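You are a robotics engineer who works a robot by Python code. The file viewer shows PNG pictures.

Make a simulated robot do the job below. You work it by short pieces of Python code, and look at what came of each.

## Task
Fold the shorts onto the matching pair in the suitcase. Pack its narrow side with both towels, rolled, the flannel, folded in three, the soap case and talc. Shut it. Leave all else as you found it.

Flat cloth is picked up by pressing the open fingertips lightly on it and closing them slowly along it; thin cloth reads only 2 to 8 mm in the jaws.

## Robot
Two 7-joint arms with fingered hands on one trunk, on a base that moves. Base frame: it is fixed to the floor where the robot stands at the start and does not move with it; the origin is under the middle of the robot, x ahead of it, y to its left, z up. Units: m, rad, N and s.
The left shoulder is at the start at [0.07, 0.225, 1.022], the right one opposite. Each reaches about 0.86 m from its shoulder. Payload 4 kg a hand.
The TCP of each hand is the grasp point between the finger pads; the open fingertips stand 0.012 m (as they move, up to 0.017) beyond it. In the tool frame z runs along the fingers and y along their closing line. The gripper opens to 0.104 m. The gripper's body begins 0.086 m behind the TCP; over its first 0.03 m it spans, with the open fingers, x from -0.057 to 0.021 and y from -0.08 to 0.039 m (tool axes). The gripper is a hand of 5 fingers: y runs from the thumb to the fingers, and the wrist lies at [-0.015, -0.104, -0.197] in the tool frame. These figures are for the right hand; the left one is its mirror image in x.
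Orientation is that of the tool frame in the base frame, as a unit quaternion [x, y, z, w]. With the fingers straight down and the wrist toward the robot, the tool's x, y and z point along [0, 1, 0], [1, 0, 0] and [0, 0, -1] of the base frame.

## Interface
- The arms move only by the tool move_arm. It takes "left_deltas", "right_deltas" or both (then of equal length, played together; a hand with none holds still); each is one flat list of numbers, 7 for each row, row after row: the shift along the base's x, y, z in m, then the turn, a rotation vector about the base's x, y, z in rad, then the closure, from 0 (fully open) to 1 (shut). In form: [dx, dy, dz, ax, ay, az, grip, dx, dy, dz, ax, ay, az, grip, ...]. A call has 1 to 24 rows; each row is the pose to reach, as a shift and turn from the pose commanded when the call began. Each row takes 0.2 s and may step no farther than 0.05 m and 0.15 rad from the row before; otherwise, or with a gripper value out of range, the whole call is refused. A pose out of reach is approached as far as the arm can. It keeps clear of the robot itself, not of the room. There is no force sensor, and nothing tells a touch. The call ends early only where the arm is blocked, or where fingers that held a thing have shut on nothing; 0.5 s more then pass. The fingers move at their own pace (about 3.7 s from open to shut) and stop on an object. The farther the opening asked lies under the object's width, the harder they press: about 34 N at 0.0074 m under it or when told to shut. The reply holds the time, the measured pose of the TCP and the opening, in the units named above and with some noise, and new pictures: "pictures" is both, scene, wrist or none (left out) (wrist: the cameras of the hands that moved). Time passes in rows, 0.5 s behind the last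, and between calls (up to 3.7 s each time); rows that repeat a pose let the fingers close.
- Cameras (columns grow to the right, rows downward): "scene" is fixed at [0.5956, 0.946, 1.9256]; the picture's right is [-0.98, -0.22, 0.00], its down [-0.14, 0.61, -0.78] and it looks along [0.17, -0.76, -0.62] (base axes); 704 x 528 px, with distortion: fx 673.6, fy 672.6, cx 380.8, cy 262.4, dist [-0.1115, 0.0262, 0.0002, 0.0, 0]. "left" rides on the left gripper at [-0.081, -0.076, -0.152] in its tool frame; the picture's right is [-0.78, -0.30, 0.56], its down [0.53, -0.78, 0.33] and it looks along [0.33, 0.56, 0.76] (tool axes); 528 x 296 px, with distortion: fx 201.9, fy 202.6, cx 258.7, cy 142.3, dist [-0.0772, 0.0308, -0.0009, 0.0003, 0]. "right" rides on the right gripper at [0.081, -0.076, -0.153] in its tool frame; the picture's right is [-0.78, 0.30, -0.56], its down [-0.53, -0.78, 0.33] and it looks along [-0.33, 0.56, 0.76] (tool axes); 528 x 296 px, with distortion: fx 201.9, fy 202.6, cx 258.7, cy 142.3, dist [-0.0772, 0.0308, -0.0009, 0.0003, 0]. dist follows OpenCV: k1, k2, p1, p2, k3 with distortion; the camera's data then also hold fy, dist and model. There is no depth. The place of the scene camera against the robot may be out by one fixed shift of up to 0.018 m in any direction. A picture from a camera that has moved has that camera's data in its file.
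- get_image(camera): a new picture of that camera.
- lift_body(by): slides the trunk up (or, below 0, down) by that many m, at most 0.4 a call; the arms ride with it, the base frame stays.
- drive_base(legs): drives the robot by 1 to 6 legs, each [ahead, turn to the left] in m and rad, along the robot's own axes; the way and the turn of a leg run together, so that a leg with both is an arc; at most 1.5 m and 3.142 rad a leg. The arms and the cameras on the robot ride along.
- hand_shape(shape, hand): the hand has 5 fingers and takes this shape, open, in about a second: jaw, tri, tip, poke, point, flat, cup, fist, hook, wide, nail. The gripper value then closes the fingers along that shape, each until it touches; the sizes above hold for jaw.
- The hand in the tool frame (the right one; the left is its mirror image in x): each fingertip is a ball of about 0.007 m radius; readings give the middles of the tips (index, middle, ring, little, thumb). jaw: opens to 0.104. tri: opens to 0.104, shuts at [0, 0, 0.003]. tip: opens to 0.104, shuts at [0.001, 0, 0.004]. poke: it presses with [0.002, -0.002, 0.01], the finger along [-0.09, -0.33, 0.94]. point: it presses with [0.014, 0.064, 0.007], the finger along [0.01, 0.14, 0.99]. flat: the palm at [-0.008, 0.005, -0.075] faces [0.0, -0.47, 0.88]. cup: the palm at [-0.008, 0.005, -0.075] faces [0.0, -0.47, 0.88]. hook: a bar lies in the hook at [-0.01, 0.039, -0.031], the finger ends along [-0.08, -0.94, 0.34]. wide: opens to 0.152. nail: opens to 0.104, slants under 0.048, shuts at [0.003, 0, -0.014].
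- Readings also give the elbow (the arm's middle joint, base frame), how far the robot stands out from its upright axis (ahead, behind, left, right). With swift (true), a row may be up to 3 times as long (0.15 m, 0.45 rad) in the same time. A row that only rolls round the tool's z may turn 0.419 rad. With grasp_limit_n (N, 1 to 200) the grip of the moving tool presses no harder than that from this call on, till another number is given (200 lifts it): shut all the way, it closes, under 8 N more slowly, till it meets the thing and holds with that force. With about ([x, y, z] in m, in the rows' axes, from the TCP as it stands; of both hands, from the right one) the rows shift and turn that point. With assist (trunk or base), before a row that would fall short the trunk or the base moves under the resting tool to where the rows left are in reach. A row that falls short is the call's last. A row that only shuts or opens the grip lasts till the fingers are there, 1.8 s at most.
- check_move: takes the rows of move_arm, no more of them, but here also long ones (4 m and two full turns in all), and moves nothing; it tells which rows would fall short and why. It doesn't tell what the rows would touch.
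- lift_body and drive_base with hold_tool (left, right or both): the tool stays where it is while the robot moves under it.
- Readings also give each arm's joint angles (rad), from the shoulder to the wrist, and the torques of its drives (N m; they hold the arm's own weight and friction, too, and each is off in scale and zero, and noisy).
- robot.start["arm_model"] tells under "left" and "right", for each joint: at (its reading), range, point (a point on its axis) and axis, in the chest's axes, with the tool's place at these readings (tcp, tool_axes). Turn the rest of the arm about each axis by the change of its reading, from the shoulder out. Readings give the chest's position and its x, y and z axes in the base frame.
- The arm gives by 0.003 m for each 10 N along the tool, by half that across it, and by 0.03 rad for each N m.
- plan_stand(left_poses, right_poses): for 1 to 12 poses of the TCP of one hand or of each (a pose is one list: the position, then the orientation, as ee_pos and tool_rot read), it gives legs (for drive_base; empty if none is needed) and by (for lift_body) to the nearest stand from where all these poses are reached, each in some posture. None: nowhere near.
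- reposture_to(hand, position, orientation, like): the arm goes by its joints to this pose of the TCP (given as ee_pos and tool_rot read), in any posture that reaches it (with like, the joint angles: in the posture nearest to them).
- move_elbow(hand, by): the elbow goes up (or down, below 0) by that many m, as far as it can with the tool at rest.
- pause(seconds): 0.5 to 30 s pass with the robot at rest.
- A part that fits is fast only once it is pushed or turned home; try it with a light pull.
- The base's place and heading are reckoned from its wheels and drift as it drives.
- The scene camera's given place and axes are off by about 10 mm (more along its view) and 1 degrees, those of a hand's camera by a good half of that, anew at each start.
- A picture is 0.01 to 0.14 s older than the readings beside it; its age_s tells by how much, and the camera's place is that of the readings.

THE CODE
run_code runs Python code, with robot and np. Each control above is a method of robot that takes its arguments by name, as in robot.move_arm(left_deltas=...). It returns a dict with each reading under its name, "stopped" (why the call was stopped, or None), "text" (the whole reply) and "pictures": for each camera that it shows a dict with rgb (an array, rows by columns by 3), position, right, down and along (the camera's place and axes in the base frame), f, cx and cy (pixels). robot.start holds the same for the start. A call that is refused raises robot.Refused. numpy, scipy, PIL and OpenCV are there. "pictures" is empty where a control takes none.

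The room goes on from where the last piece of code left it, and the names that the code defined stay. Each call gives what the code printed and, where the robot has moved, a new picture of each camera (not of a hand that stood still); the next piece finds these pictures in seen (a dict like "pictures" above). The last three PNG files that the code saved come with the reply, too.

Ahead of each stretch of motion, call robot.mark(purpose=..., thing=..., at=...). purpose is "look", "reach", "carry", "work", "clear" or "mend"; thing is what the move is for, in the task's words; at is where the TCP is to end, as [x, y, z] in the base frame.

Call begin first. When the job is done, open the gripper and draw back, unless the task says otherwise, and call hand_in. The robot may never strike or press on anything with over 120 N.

Request:
begin()

```text
The code runs in /workdir/runs/start0.
time: 0.0
left_ee_pos: [0.5011, 0.331, 1.2629]
left_tool_rot: [0.706, 0.708, -0.002, 0.001]
left_opening: 0.1037
left_shape: jaw
left_fingertips: [[-0.0062, 0.0575, 0.0033], [0.0102, 0.0585, 0.004], [0.0276, 0.0598, -0.0001], [0.0427, 0.0568, -0.0188], [0.0003, -0.0586, 0.0019]]
left_joint angles: [2.63, 0.761, -1.812, 1.143, 1.822, -1.738, 0.375]
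left_joint torques: [11.46, -6.05, 5.0, -0.49, -0.03, 0.75, 0.19]
left_elbow: [0.198, 0.438, 1.24]
right_ee_pos: [0.5773, -0.139, 1.3108]
right_tool_rot: [0.707, 0.707, 0.0, 0.0]
right_opening: 0.1037
right_shape: jaw
right_fingertips: [[0.0065, 0.0583, 0.003], [-0.0114, 0.059, 0.0045], [-0.028, 0.0587, -0.0007], [-0.0427, 0.0571, -0.0187], [-0.0003, -0.0589, 0.0017]]
right_joint angles: [2.412, 0.08, -1.375, 0.403, -1.688, 1.833, -2.813]
right_joint torques: [13.49, 0.63, 1.48, 0.56, -0.24, -1.18, -0.01]
right_elbow: [0.288, -0.232, 1.271]
trunk travel left (down, up): [-0.517, 0.423]
robot x, y, heading: [-0.0031, 0.0005, -0.0]
stands out: [0.65, 0.27, 0.51, 0.31]
chest position: [0.0002, -0.0001, 1.0221]
chest axes: [[1.0, 0.0, -0.0002], [0.0, 1.0, -0.0001], [0.0002, 0.0001, 1.0]]
at 0 s; pictures: scene, right, left
```

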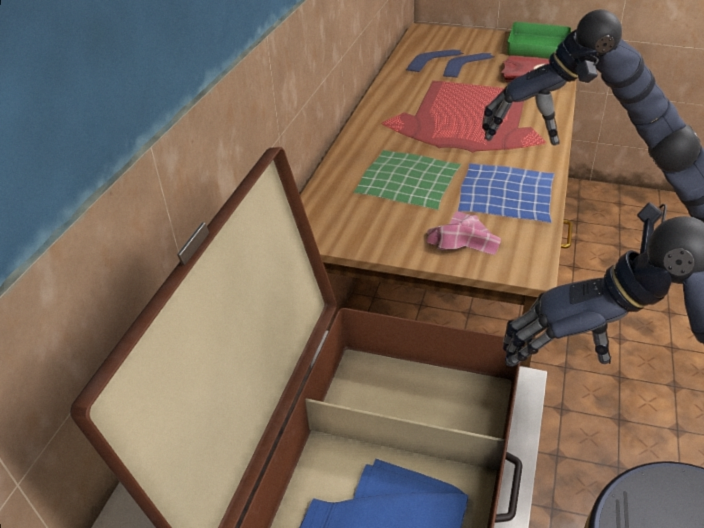

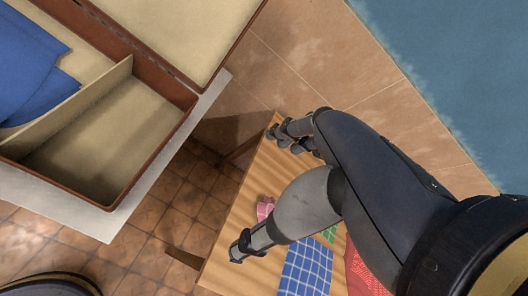

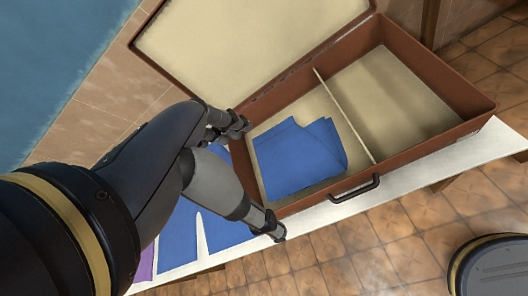

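```python
import numpy as np, cv2, os
from PIL import Image
print(os.getcwd())
st=robot.start
print({k:v for k,v in st.items() if k not in('pictures','text')})
for k,p in st['pictures'].items():
    print(k,{a:b for a,b in p.items() if a!='rgb'})
    im=Image.fromarray(p['rgb']); s=2 if k=='scene' else 3
    im.resize((im.width*s,im.height*s),Image.LANCZOS).save(f'{k}0.png')
```

```text
/workdir/runs/start0
{'stopped': None, 'time': 0.0, 'left_ee_pos': [0.5011, 0.331, 1.2629], 'left_tool_rot': [0.706, 0.708, -0.002, 0.001], 'left_opening': 0.1037, 'left_shape': 'jaw', 'left_fingertips': [[-0.0062, 0.0575, 0.0033], [0.0102, 0.0585, 0.004], [0.0276, 0.0598, -0.0001], [0.0427, 0.0568, -0.0188], [0.0003, -0.0586, 0.0019]], 'left_joint angles': [2.63, 0.761, -1.812, 1.143, 1.822, -1.738, 0.375], 'left_joint torques': [11.46, -6.05, 5.0, -0.49, -0.03, 0.75, 0.19], 'left_elbow': [0.198, 0.438, 1.24], 'right_ee_pos': [0.5773, -0.139, 1.3108], 'right_tool_rot': [0.707, 0.707, 0.0, 0.0], 'right_opening': 0.1037, 'right_shape': 'jaw', 'right_fingertips': [[0.0065, 0.0583, 0.003], [-0.0114, 0.059, 0.0045], [-0.028, 0.0587, -0.0007], [-0.0427, 0.0571, -0.0187], [-0.0003, -0.0589, 0.0017]], 'right_joint angles': [2.412, 0.08, -1.375, 0.403, -1.688, 1.833, -2.813], 'right_joint torques': [13.49, 0.63, 1.48, 0.56, -0.24, -1.18, -0.01], 'right_elbow': [0.288, -0.232, 1.271], 'trunk travel left (down, up)': [-0.517, 0.423], 'robot x, y, heading': [-0.0031, 0.0005, -0.0], 'stands out': [0.65, 0.27, 0.51, 0.31], 'chest position': [0.0002, -0.0001, 1.0221], 'chest axes': [[1.0, 0.0, -0.0002], [0.0, 1.0, -0.0001], [0.0002, 0.0001, 1.0]], 'arm_model': {'left': {'at': [2.62986, 0.76027, -1.81218, 1.14406, 1.82265, -1.738, 0.37472], 'range': [[-1.15192, 2.96706], [-0.40143, 2.56563], [-2.56563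, 2.56563], [0.03491, 2.51327], [-2.86234, 2.86234], [-2.00713, 2.00713], [-3.00197, 3.00197]], 'point': [[0.0698, 0.1549, 0.0001], [0.0698, 0.2249, 0.0001], [0.105, 0.2931, 0.0627], [0.1976, 0.4382, 0.218], [0.2626, 0.4213, 0.2937], [0.3964, 0.3464, 0.4383], [0.4295, 0.3463, 0.3944]], 'axis': [[0.0, -1.0, -0.0001], [-0.872, -0.0001, 0.4896], [-0.3548, -0.6891, -0.6319], [0.7661, 0.1733, -0.619], [-0.6348, 0.3554, -0.6861], [-0.2888, -0.9327, -0.2159], [-0.601, 0.0012, 0.7992]], 'slides': [False, False, False, False, False, False, False], 'tcp': [0.5007, 0.3309, 0.241], 'tool_axes': [[-0.004, 1.0, -0.0045], [1.0, 0.004, -0.001], [-0.001, -0.0045, -1.0]]}, 'right': {'at': [2.4117, 0.07959, -1.37462, 0.403, -1.68861, 1.83225, -2.81417], 'range': [[-1.15192, 2.96706], [-0.40143, 2.56563], [-2.56563, 2.56563], [0.03491, 2.51327], [-2.86234, 2.86234], [-2.00713, 2.00713], [-3.00197, 3.00197]], 'point': [[0.0698, -0.1551, 0.0001], [0.0698, -0.2251, 0.0001], [0.1356, -0.233, 0.0736], [0.2873, -0.2318, 0.249], [0.3512, -0.2196, 0.3265], [0.4724, -0.1542, 0.4861], [0.5055, -0.1542, 0.4422]], 'axis': [[0.0, -1.0, -0.0001], [0.7453, 0.0001, -0.6667], [0.6646, -0.0796, 0.7429], [-0.7413, -0.1944, 0.6424], [0.5748, 0.3102, 0.7572], [-0.2569, 0.947, -0.193], [0.6019, 0.0006, -0.7986]], 'slides': [False, False, False, False, False, False, False], 'tcp': [0.5769, -0.1391, 0.2889], 'tool_axes': [[-0.0001, 1.0, 0.0007], [1.0, 0.0001, 0.0001], [0.0001, 0.0007, -1.0]]}}}
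scene {'position': array([0.5956, 0.946 , 1.9256]), 'right': array([-0.9762, -0.2168,  0.    ]), 'down': array([-0.1355,  0.6101, -0.7807]), 'along': array([ 0.1693, -0.7621, -0.6249]), 'f': 673.6, 'cx': 380.8, 'cy': 262.4, 'fy': 672.6, 'dist': array([-0.1115,  0.0262,  0.0002,  0.    ,  0.    ]), 'model': 'radial', 'age_s': 0.075}
right {'position': array([ 0.5007, -0.0585,  1.4637]), 'right': array([ 0.2959, -0.7768,  0.5559]), 'down': array([-0.7775, -0.5338, -0.3322]), 'along': array([ 0.5549, -0.334 , -0.762 ]), 'f': 201.9, 'cx': 258.7, 'cy': 142.3, 'fy': 202.6, 'dist': array([-0.0772,  0.0308, -0.0009,  0.0003,  0.    ]), 'model': 'radial', 'age_s': 0.044}
left {'position': array([0.4252, 0.2499, 1.4148]), 'right': array([-0.2948, -0.7794, -0.5527]), 'down': array([-0.7791,  0.531 , -0.3333]), 'along': array([ 0.5533,  0.3324, -0.7637]), 'f': 201.9, 'cx': 258.7, 'cy': 142.3, 'fy': 202.6, 'dist': array([-0.0772,  0.0308, -0.0009,  0.0003,  0.    ]), 'model': 'radial', 'age_s': 0.032}
at 0 s; pictures: scene0.png, right0.png, left0.png
```

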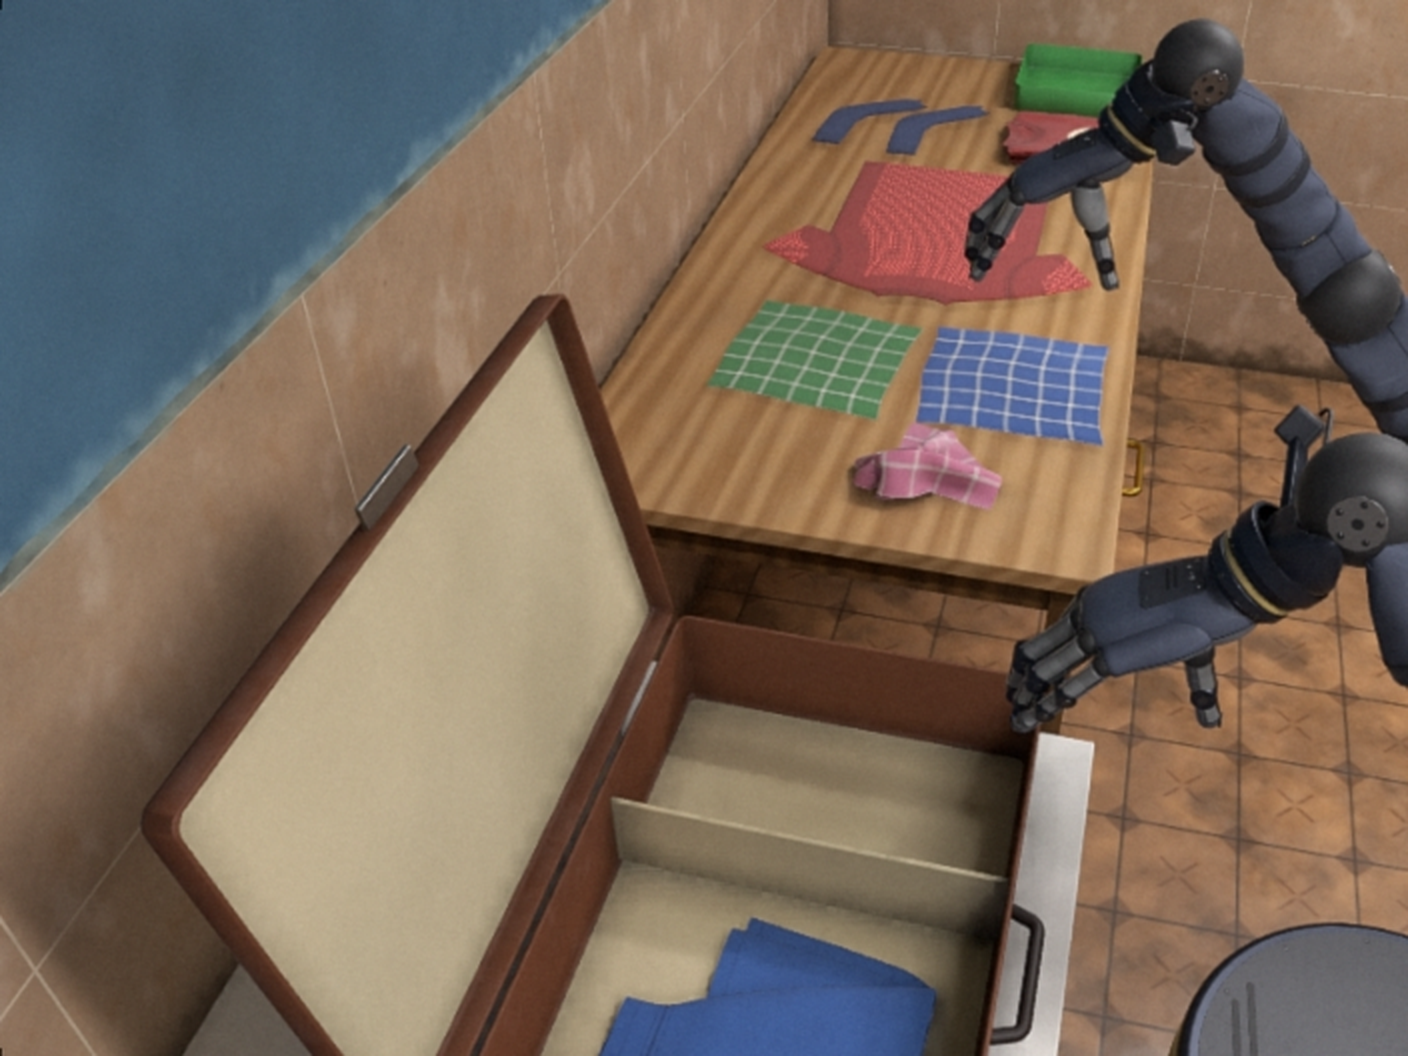

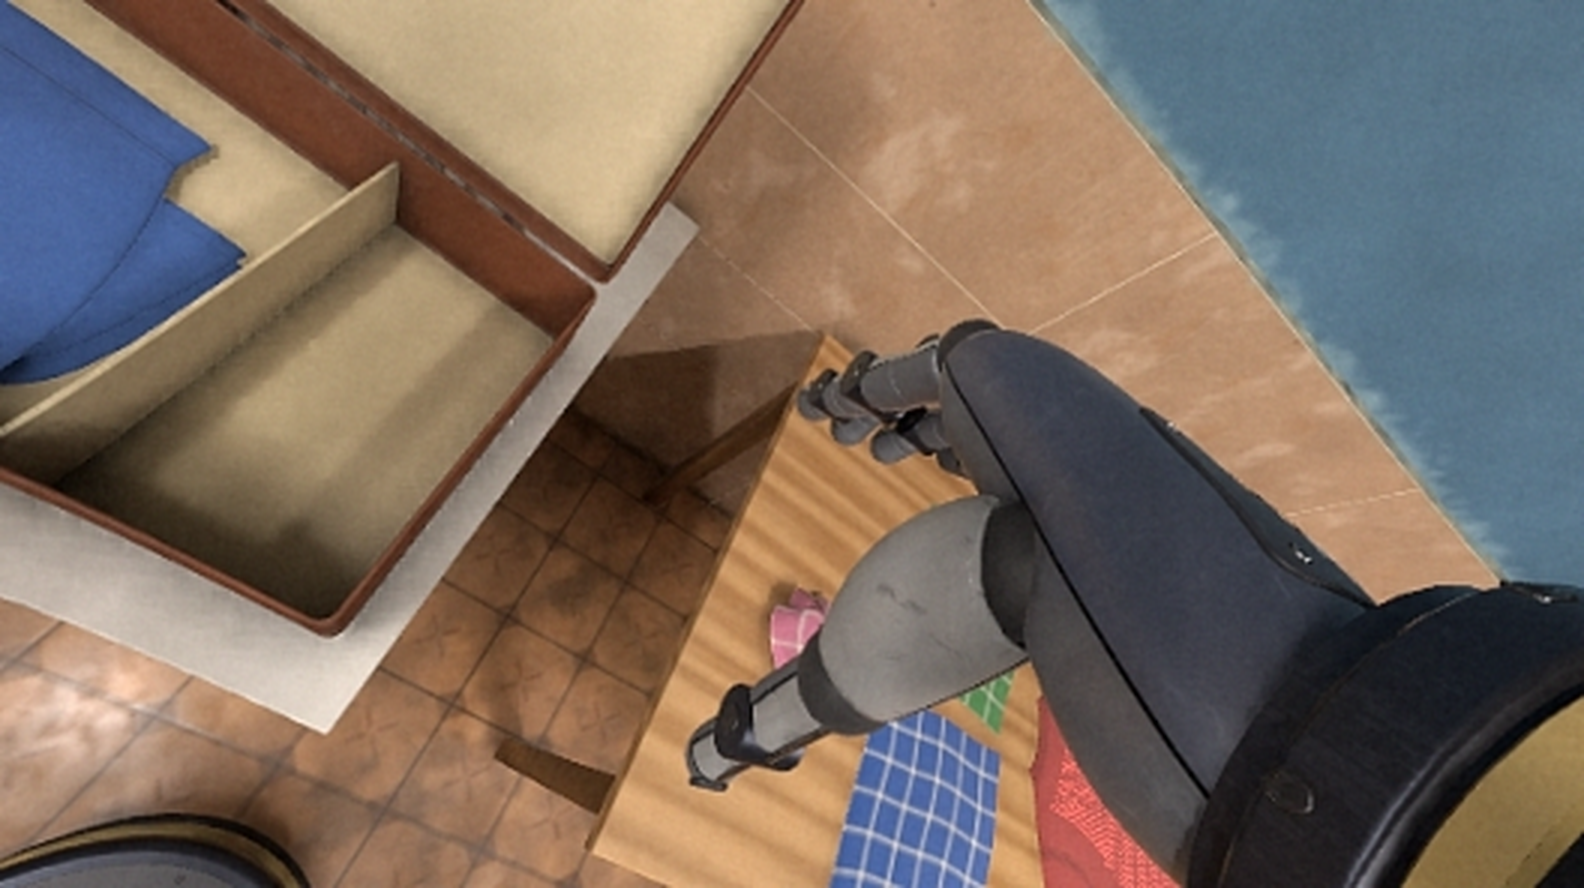

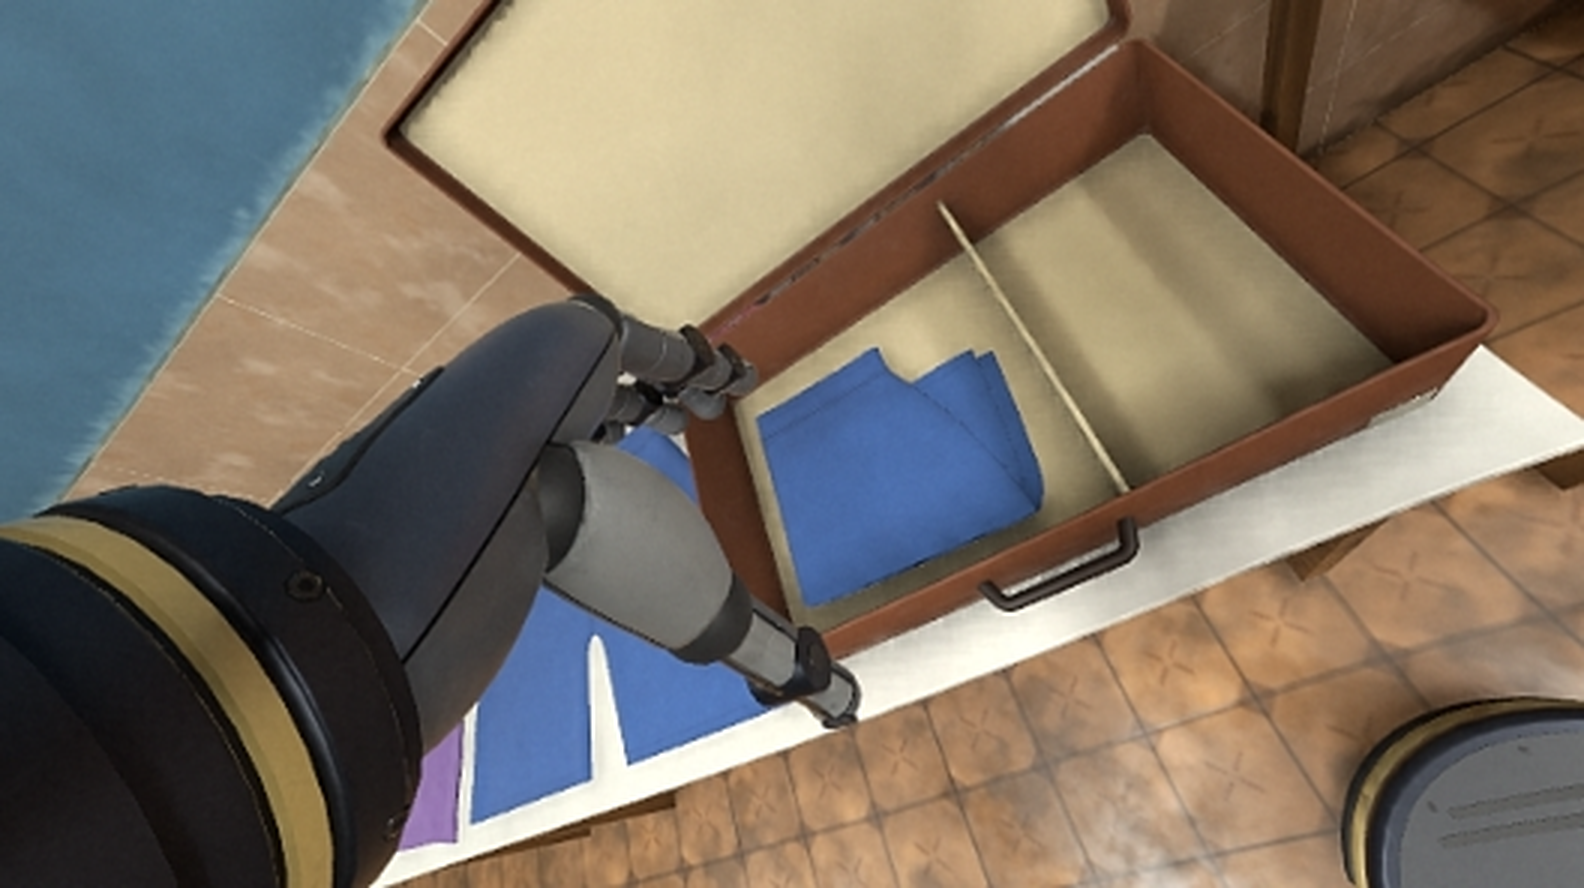

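```python
from scipy.spatial.transform import Rotation as Rot
np.set_printoptions(precision=4,suppress=True,linewidth=150)
def Kof(p): return np.array([[p['f'],0,p['cx']],[0,p.get('fy',p['f']),p['cy']],[0,0,1.]])
def Rof(p): return np.array([p['right'],p['down'],p['along']],float)
def ray(p,uv):
    uv=np.array(uv,float).reshape(-1,1,2)
    n=cv2.undistortPointsIter(uv,Kof(p),np.array(p['dist'],float),None,None,(3,50,1e-9)).reshape(-1,2)
    d=np.c_[n,np.ones(len(n))]@Rof(p)
    return d/np.linalg.norm(d,axis=1)[:,None]
def onz(p,uv,z):
    d=ray(p,uv); o=np.array(p['position'])
    r=o+d*((z-o[2])/d[:,2])[:,None]
    return r[0] if len(r)==1 else r
def proj(p,X):
    X=np.array(X,float).reshape(-1,3)
    c=(X-p['position'])@Rof(p).T
    x=c[:,0]/c[:,2];y=c[:,1]/c[:,2];r2=x*x+y*y
    k1,k2,p1,p2,k3=p['dist']
    f=1+k1*r2+k2*r2**2+k3*r2**3
    xd=x*f+2*p1*x*y+p2*(r2+2*x*x); yd=y*f+p1*(r2+2*y*y)+2*p2*x*y
    uv=np.c_[p['f']*xd+p['cx'],p.get('fy',p['f'])*yd+p['cy']]
    uv[(c[:,2]<=0.01)|(r2>4)]=-1e4
    return uv
def tri(obs):
    A=np.zeros((3,3));b=np.zeros(3);L=[]
    for p,uv in obs:
        d=ray(p,uv)[0];o=np.array(p['position']);M=np.eye(3)-np.outer(d,d);A+=M;b+=M@o;L.append((M,o))
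    X=np.linalg.solve(A,b)
    return X,np.array([np.linalg.norm(M@(X-o)) for M,o in L])
def up(uv,s): return (np.array(uv,float)+0.5)/s-0.5
def top(p,z,xr,yr,res=0.001,name=None,grid=0.05):
    # top view: x up, y left
    xs=np.arange(xr[1],xr[0],-res); ys=np.arange(yr[1],yr[0],-res)
    Y,X=np.meshgrid(ys,xs)
    uv=proj(p,np.c_[X.ravel(),Y.ravel(),np.full(X.size,z)]).astype(np.float32)
    im=cv2.remap(np.ascontiguousarray(p['rgb']),uv[:,0].reshape(X.shape),uv[:,1].reshape(X.shape),cv2.INTER_CUBIC)
    if grid:
        ov=im.copy()
        for x in np.arange(np.ceil(xr[0]/grid)*grid,xr[1],grid):
            r=int(round((xr[1]-x)/res)); cv2.line(ov,(0,r),(im.shape[1],r),(255,255,0),1)
        for y in np.arange(np.ceil(yr[0]/grid)*grid,yr[1],grid):
            c=int(round((yr[1]-y)/res)); cv2.line(ov,(c,0),(c,im.shape[0]),(255,255,0),1)
        im=cv2.addWeighted(ov,0.3,im,0.7,0)
        for x in np.arange(np.ceil(xr[0]/grid)*grid,xr[1],grid):
            r=int(round((xr[1]-x)/res)); cv2.putText(im,f'{x:.2f}',(2,r-2),0,0.4,(255,0,0),1)
        for y in np.arange(np.ceil(yr[0]/grid)*grid,yr[1],grid):
            c=int(round((yr[1]-y)/res)); cv2.putText(im,f'{y:.2f}',(c-14,12),0,0.4,(255,0,0),1)
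    if name: Image.fromarray(im).save(name)
    return im
def big(p,name,s=3,box=None):
    im=Image.fromarray(p['rgb'])
    if box: im=im.crop(box)
    im.resize((int(im.width*s),int(im.height*s)),Image.LANCZOS).save(name)
S0,L0,R0=[st['pictures'][k] for k in('scene','left','right')]
print('rim back right',tri([(S0,up((683,617),2)),(L0,up((1140,40),3)),(R0,up((597,287),3))]))
print('floor back right',tri([(S0,up((692,698),2)),(L0,up((1147,133),3)),(R0,up((555,340),3))]))
print('rim front right',tri([(L0,up((1497,318),3)),(R0,up((332,635),3))]))
print('table front right',tri([(S0,up((1093,742),2)),(R0,up((328,733),3))]))
print('divider top back',tri([(S0,up((613,799),2)),(L0,up((940,203),3)),(R0,up((397,162),3))]))
print('lid top left',tri([(S0,up((145,825),2)),(L0,up((385,137),3))]))
print('shorts corner',tri([(S0,up((625,997),2)),(L0,up((877,348),3)),(R0,up((213,150),3))]))
print('shorts corner2',tri([(S0,up((751,919),2)),(L0,up((992,351),3)),(R0,up((240,265),3))]))
print('wood table corner',tri([(S0,up((1113,583),2)),(R0,up((592,850),3))]))
```

```text
rim back right (array([ 0.8962, -0.038 ,  0.9552]), array([0.0207, 0.0217, 0.0089]))
floor back right (array([ 0.8863, -0.0297,  0.8469]), array([0.0192, 0.0206, 0.0116]))
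rim front right (array([ 0.535 , -0.0239,  0.9056]), array([0.013, 0.013]))
table front right (array([ 0.4629, -0.0635,  0.8665]), array([0.0009, 0.0009]))
divider top back (array([0.9059, 0.1817, 0.9241]), array([0.0156, 0.0189, 0.0112]))
lid top left (array([1.0436, 0.5598, 1.3042]), array([0.0153, 0.0153]))
shorts corner (array([0.8567, 0.3274, 0.838 ]), array([0.0108, 0.0172, 0.0126]))
shorts corner2 (array([0.7628, 0.2276, 0.8508]), array([0.0097, 0.0133, 0.0084]))
wood table corner (array([ 0.4524, -0.2827,  0.9046]), array([0.0006, 0.0006]))
at 0 s; pictures: none, as the robot has not moved
```

```python
a=top(L0,0.83,(0.35,1.15),(-0.2,1.5),0.0012,'tL.png',0.1)
a=top(S0,0.87,(0.35,1.3),(-2.4,0.0),0.0016,'tS.png',0.1)
big(S0,'crop.png',6,(440,10,620,110))
```

```text
at 0 s; pictures: tL.png, tS.png, crop.png
```

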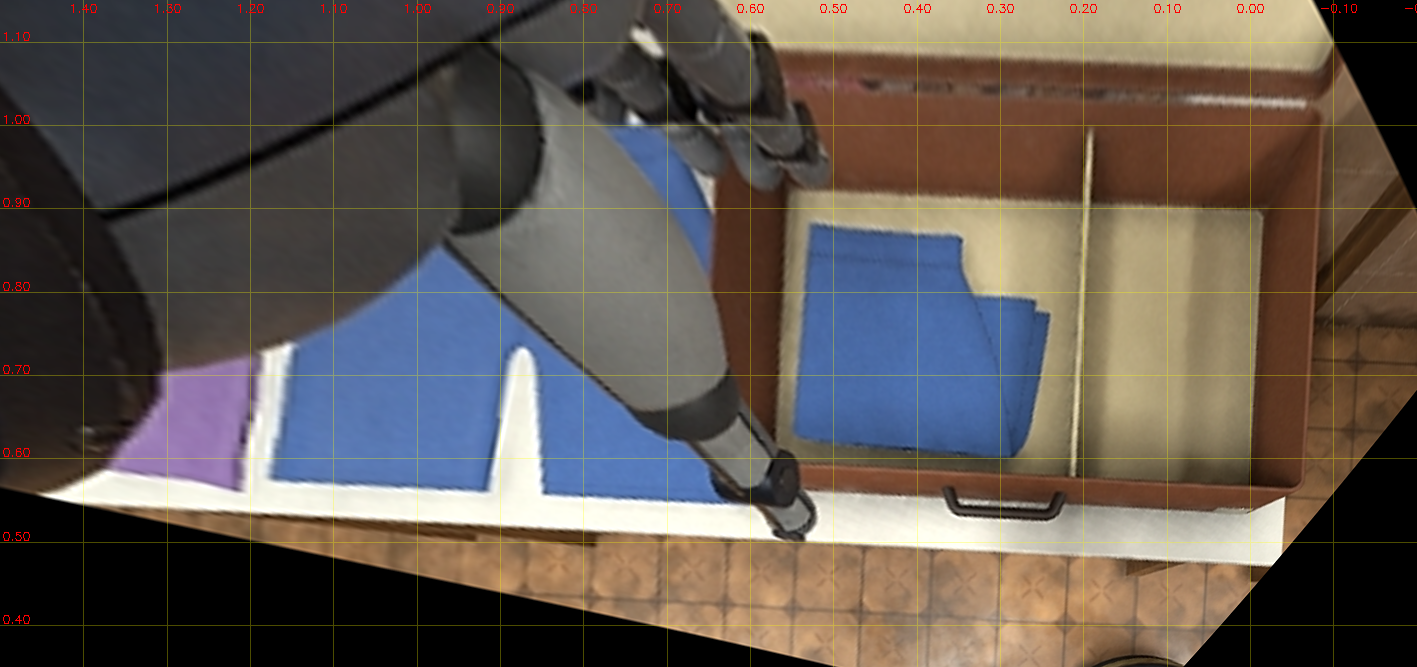

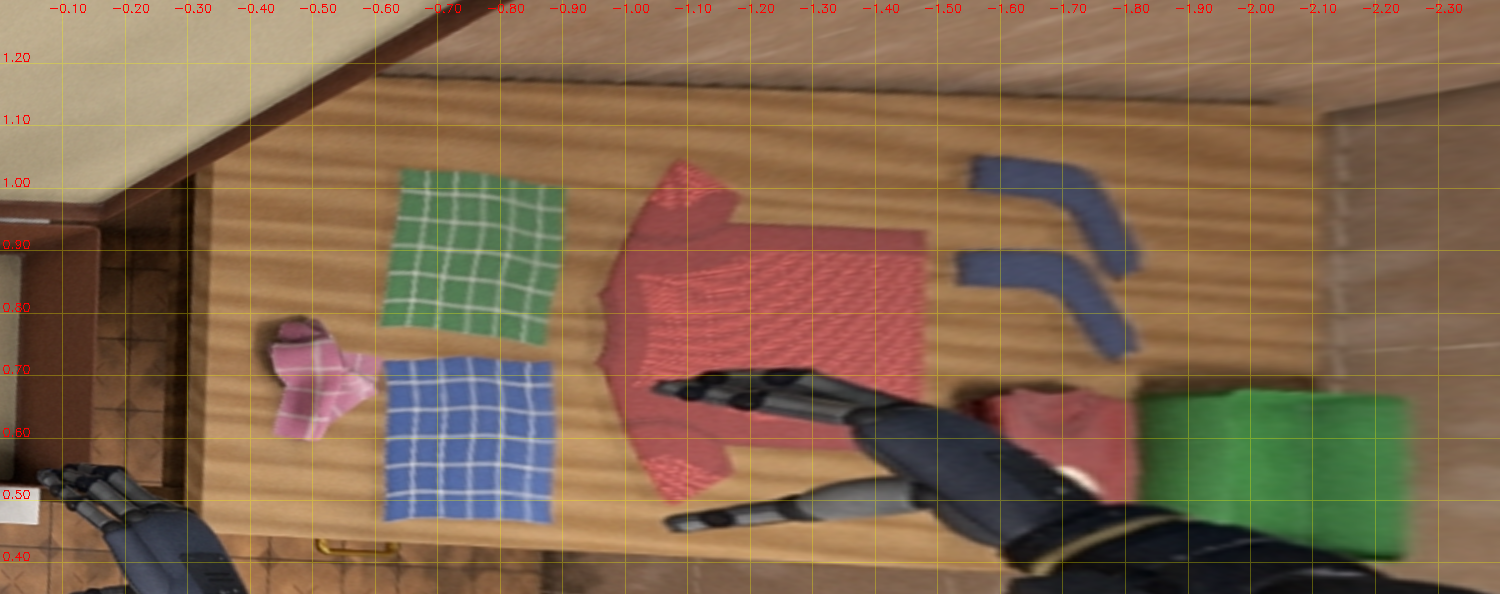

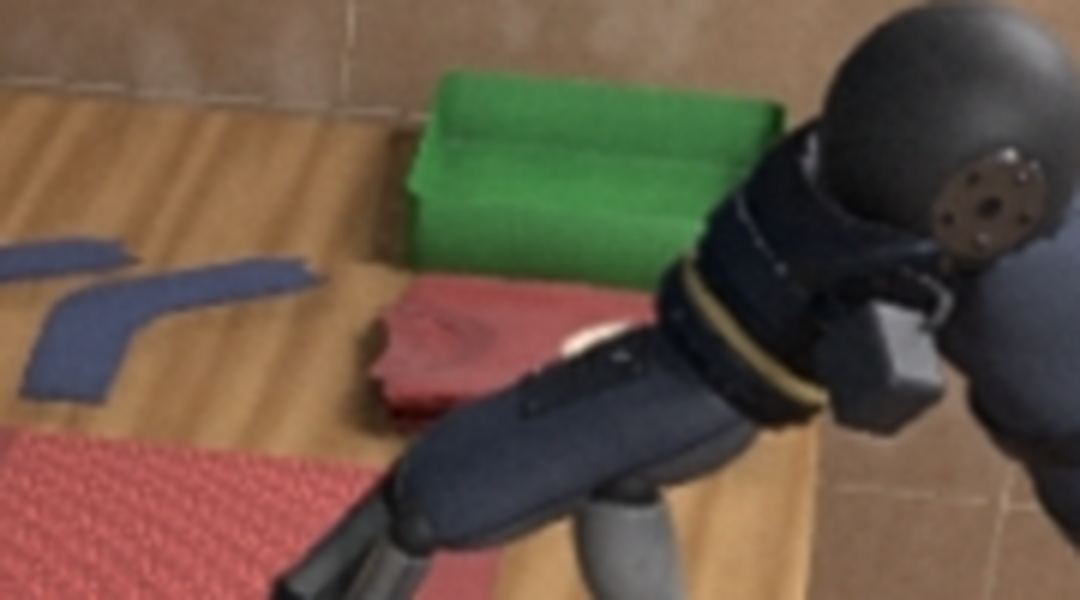

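```python
PICS={'S0':S0,'L0':L0,'R0':R0}
LOG=[]
cur=dict(st)
def upd(r):
    global cur
    cur=dict(cur); cur.update({k:v for k,v in r.items() if k not in('pictures',)})
    LOG.append({k:v for k,v in r.items() if k not in('pictures',)})
    return r
def show(r=None):
    r=r or cur
    for k in('time','stopped','left_ee_pos','left_tool_rot','left_opening','left_joint angles','right_ee_pos','right_tool_rot','right_opening','right_joint angles','robot x, y, heading','chest position'):
        if k in r: print(k,r[k])
def snap(cam,name=None):
    r=robot.get_image(camera=cam); p=r['pictures'][cam]
    p['state']={k:v for k,v in cur.items() if k not in('text','arm_model','pictures')}
    p['cam']=cam
    if name: PICS[name]=p
    return p
for n,c in(('S0','scene'),('L0','left'),('R0','right')):
    PICS[n]['state']={k:v for k,v in st.items() if k not in('text','arm_model','pictures')}; PICS[n]['cam']=c
robot.mark(purpose='reach',thing='shorts',at=[0.6,1.1,1.26])
r=upd(robot.drive_base(legs=[[0,1.37]]))
print(r['text'])
L1=snap('left','L1');R1=snap('right','R1');S1=snap('scene','S1')
big(L1,'L.png');big(R1,'R.png')
```

```text
time: 3.6
left_ee_pos: [-0.2086, 0.5638, 1.2625]
left_tool_rot: [0.113, 0.994, -0.001, 0.002]
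left_opening: 0.1037
left_shape: jaw
left_fingertips: [[-0.0062, 0.0575, 0.0033], [0.0102, 0.0585, 0.004], [0.0276, 0.0598, -0.0001], [0.0427, 0.0568, -0.0188], [0.0003, -0.0586, 0.0019]]
left_joint angles: [2.628, 0.761, -1.81, 1.143, 1.822, -1.738, 0.375]
left_joint torques: [10.91, -5.98, 4.76, 0.09, -0.06, 0.79, 0.2]
left_elbow: [-0.382, 0.293, 1.24]
right_ee_pos: [0.2668, 0.5301, 1.3107]
right_tool_rot: [0.115, 0.993, 0.0, 0.001]
right_opening: 0.1037
right_shape: jaw
right_fingertips: [[0.0065, 0.0583, 0.003], [-0.0114, 0.059, 0.0045], [-0.028, 0.0587, -0.0007], [-0.0427, 0.0571, -0.0187], [-0.0003, -0.0589, 0.0017]]
right_joint angles: [2.412, 0.08, -1.375, 0.405, -1.689, 1.833, -2.813]
right_joint torques: [12.93, 0.95, 1.53, 0.91, -0.24, -1.08, 0.03]
right_elbow: [0.292, 0.227, 1.271]
trunk travel left (down, up): [-0.517, 0.423]
robot x, y, heading: [-0.003, 0.0009, 1.337]
stands out: [0.65, 0.27, 0.51, 0.31]
chest position: [-0.0005, -0.0, 1.0221]
chest axes: [[0.229, 0.9734, -0.0001], [-0.9734, 0.229, -0.0006], [-0.0006, 0.0002, 1.0]]
at 4 s; pictures: scene, right, left, L.png, R.png
```

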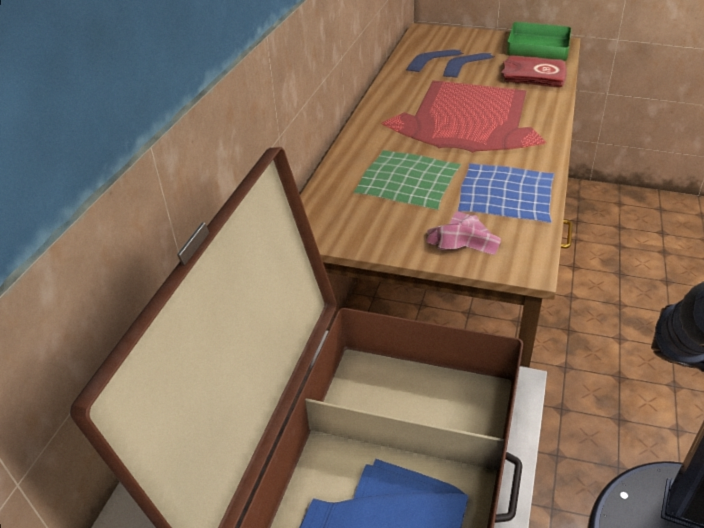

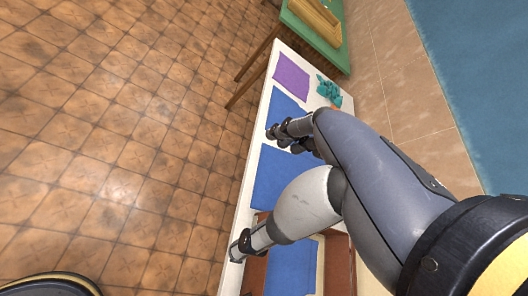

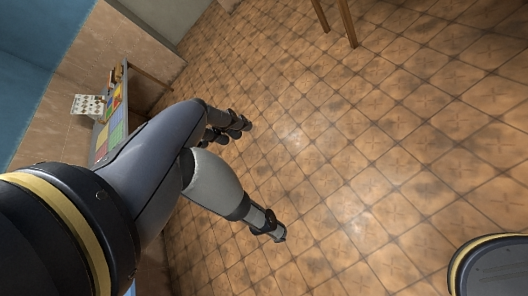

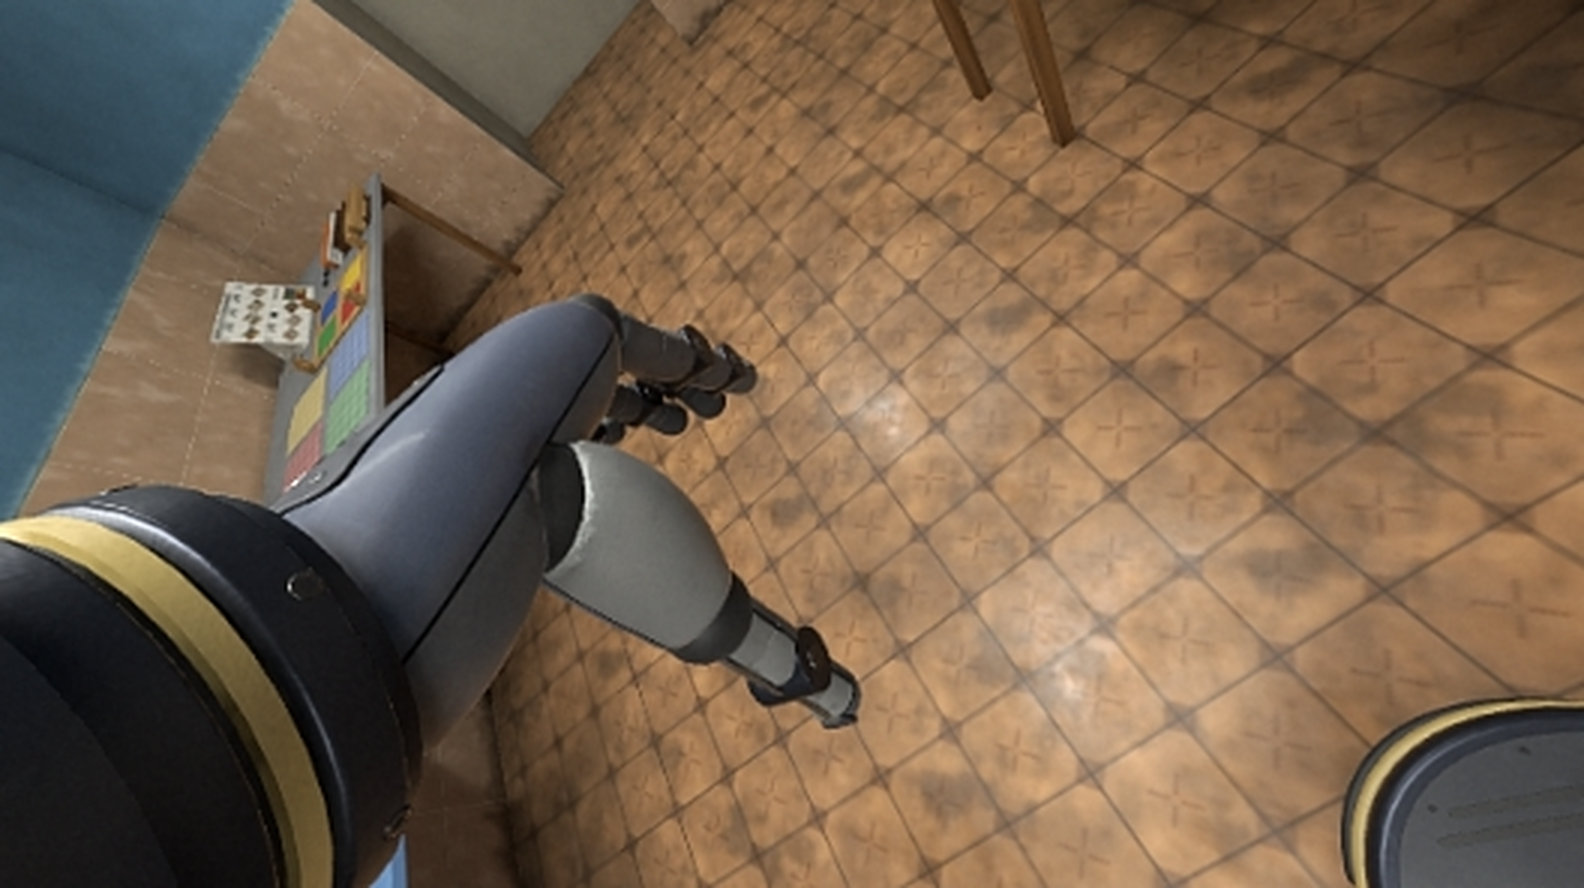

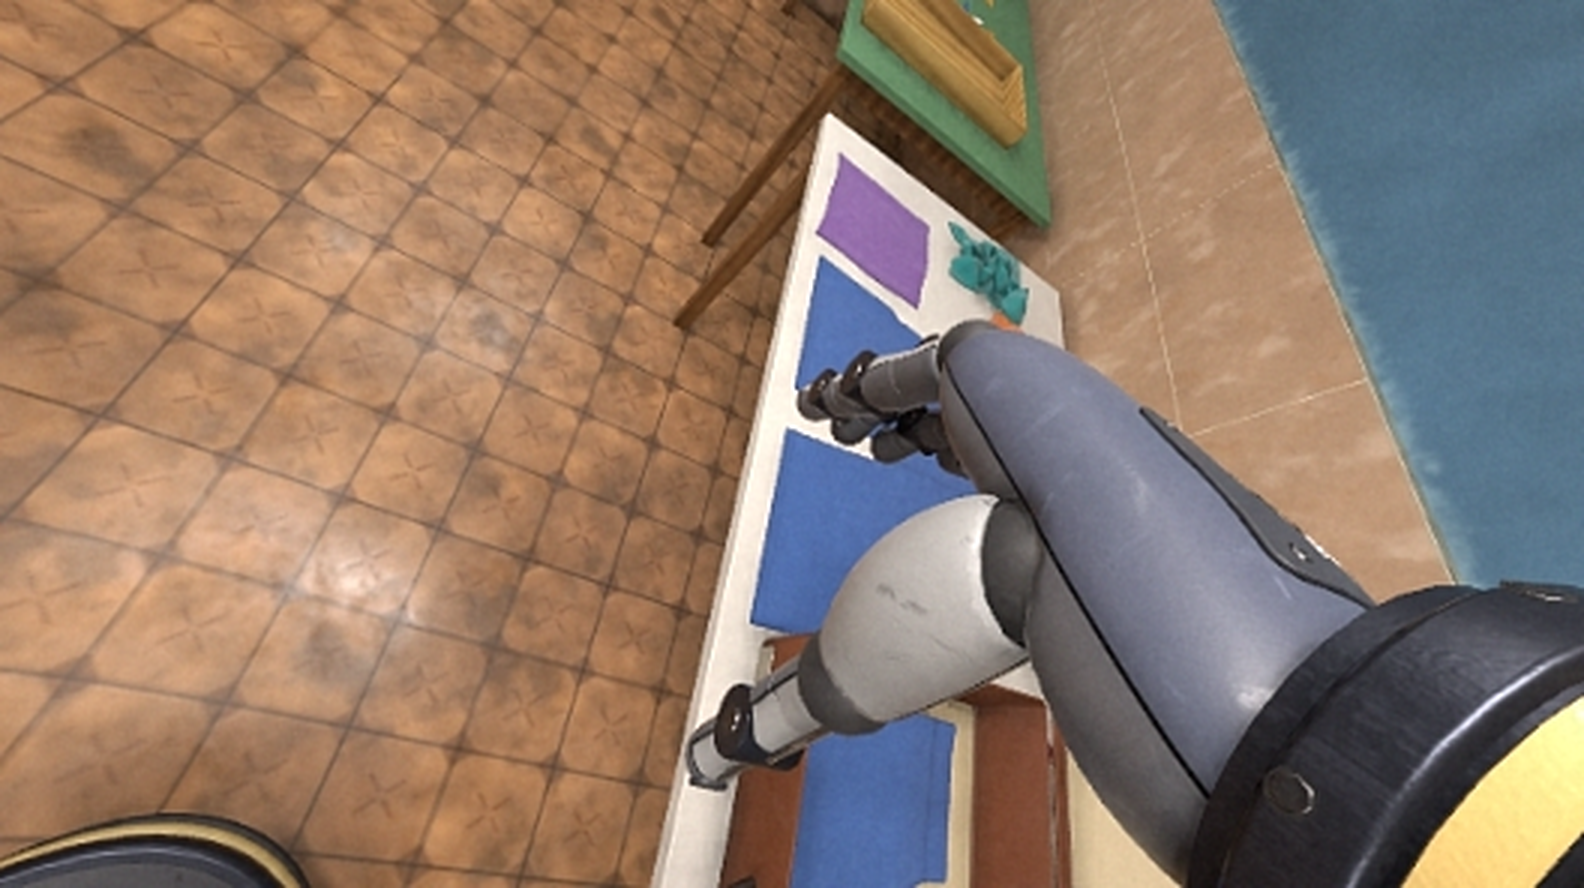

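```python
a=top(R1,0.83,(0.35,1.4),(0.2,2.4),0.0015,'tR.png',0.1)
big(R1,'crop.png',8,(250,0,380,130))
big(L1,'crop2.png',8,(50,40,180,180))
```

```text
at 4 s; pictures: tR.png, crop.png, crop2.png
```

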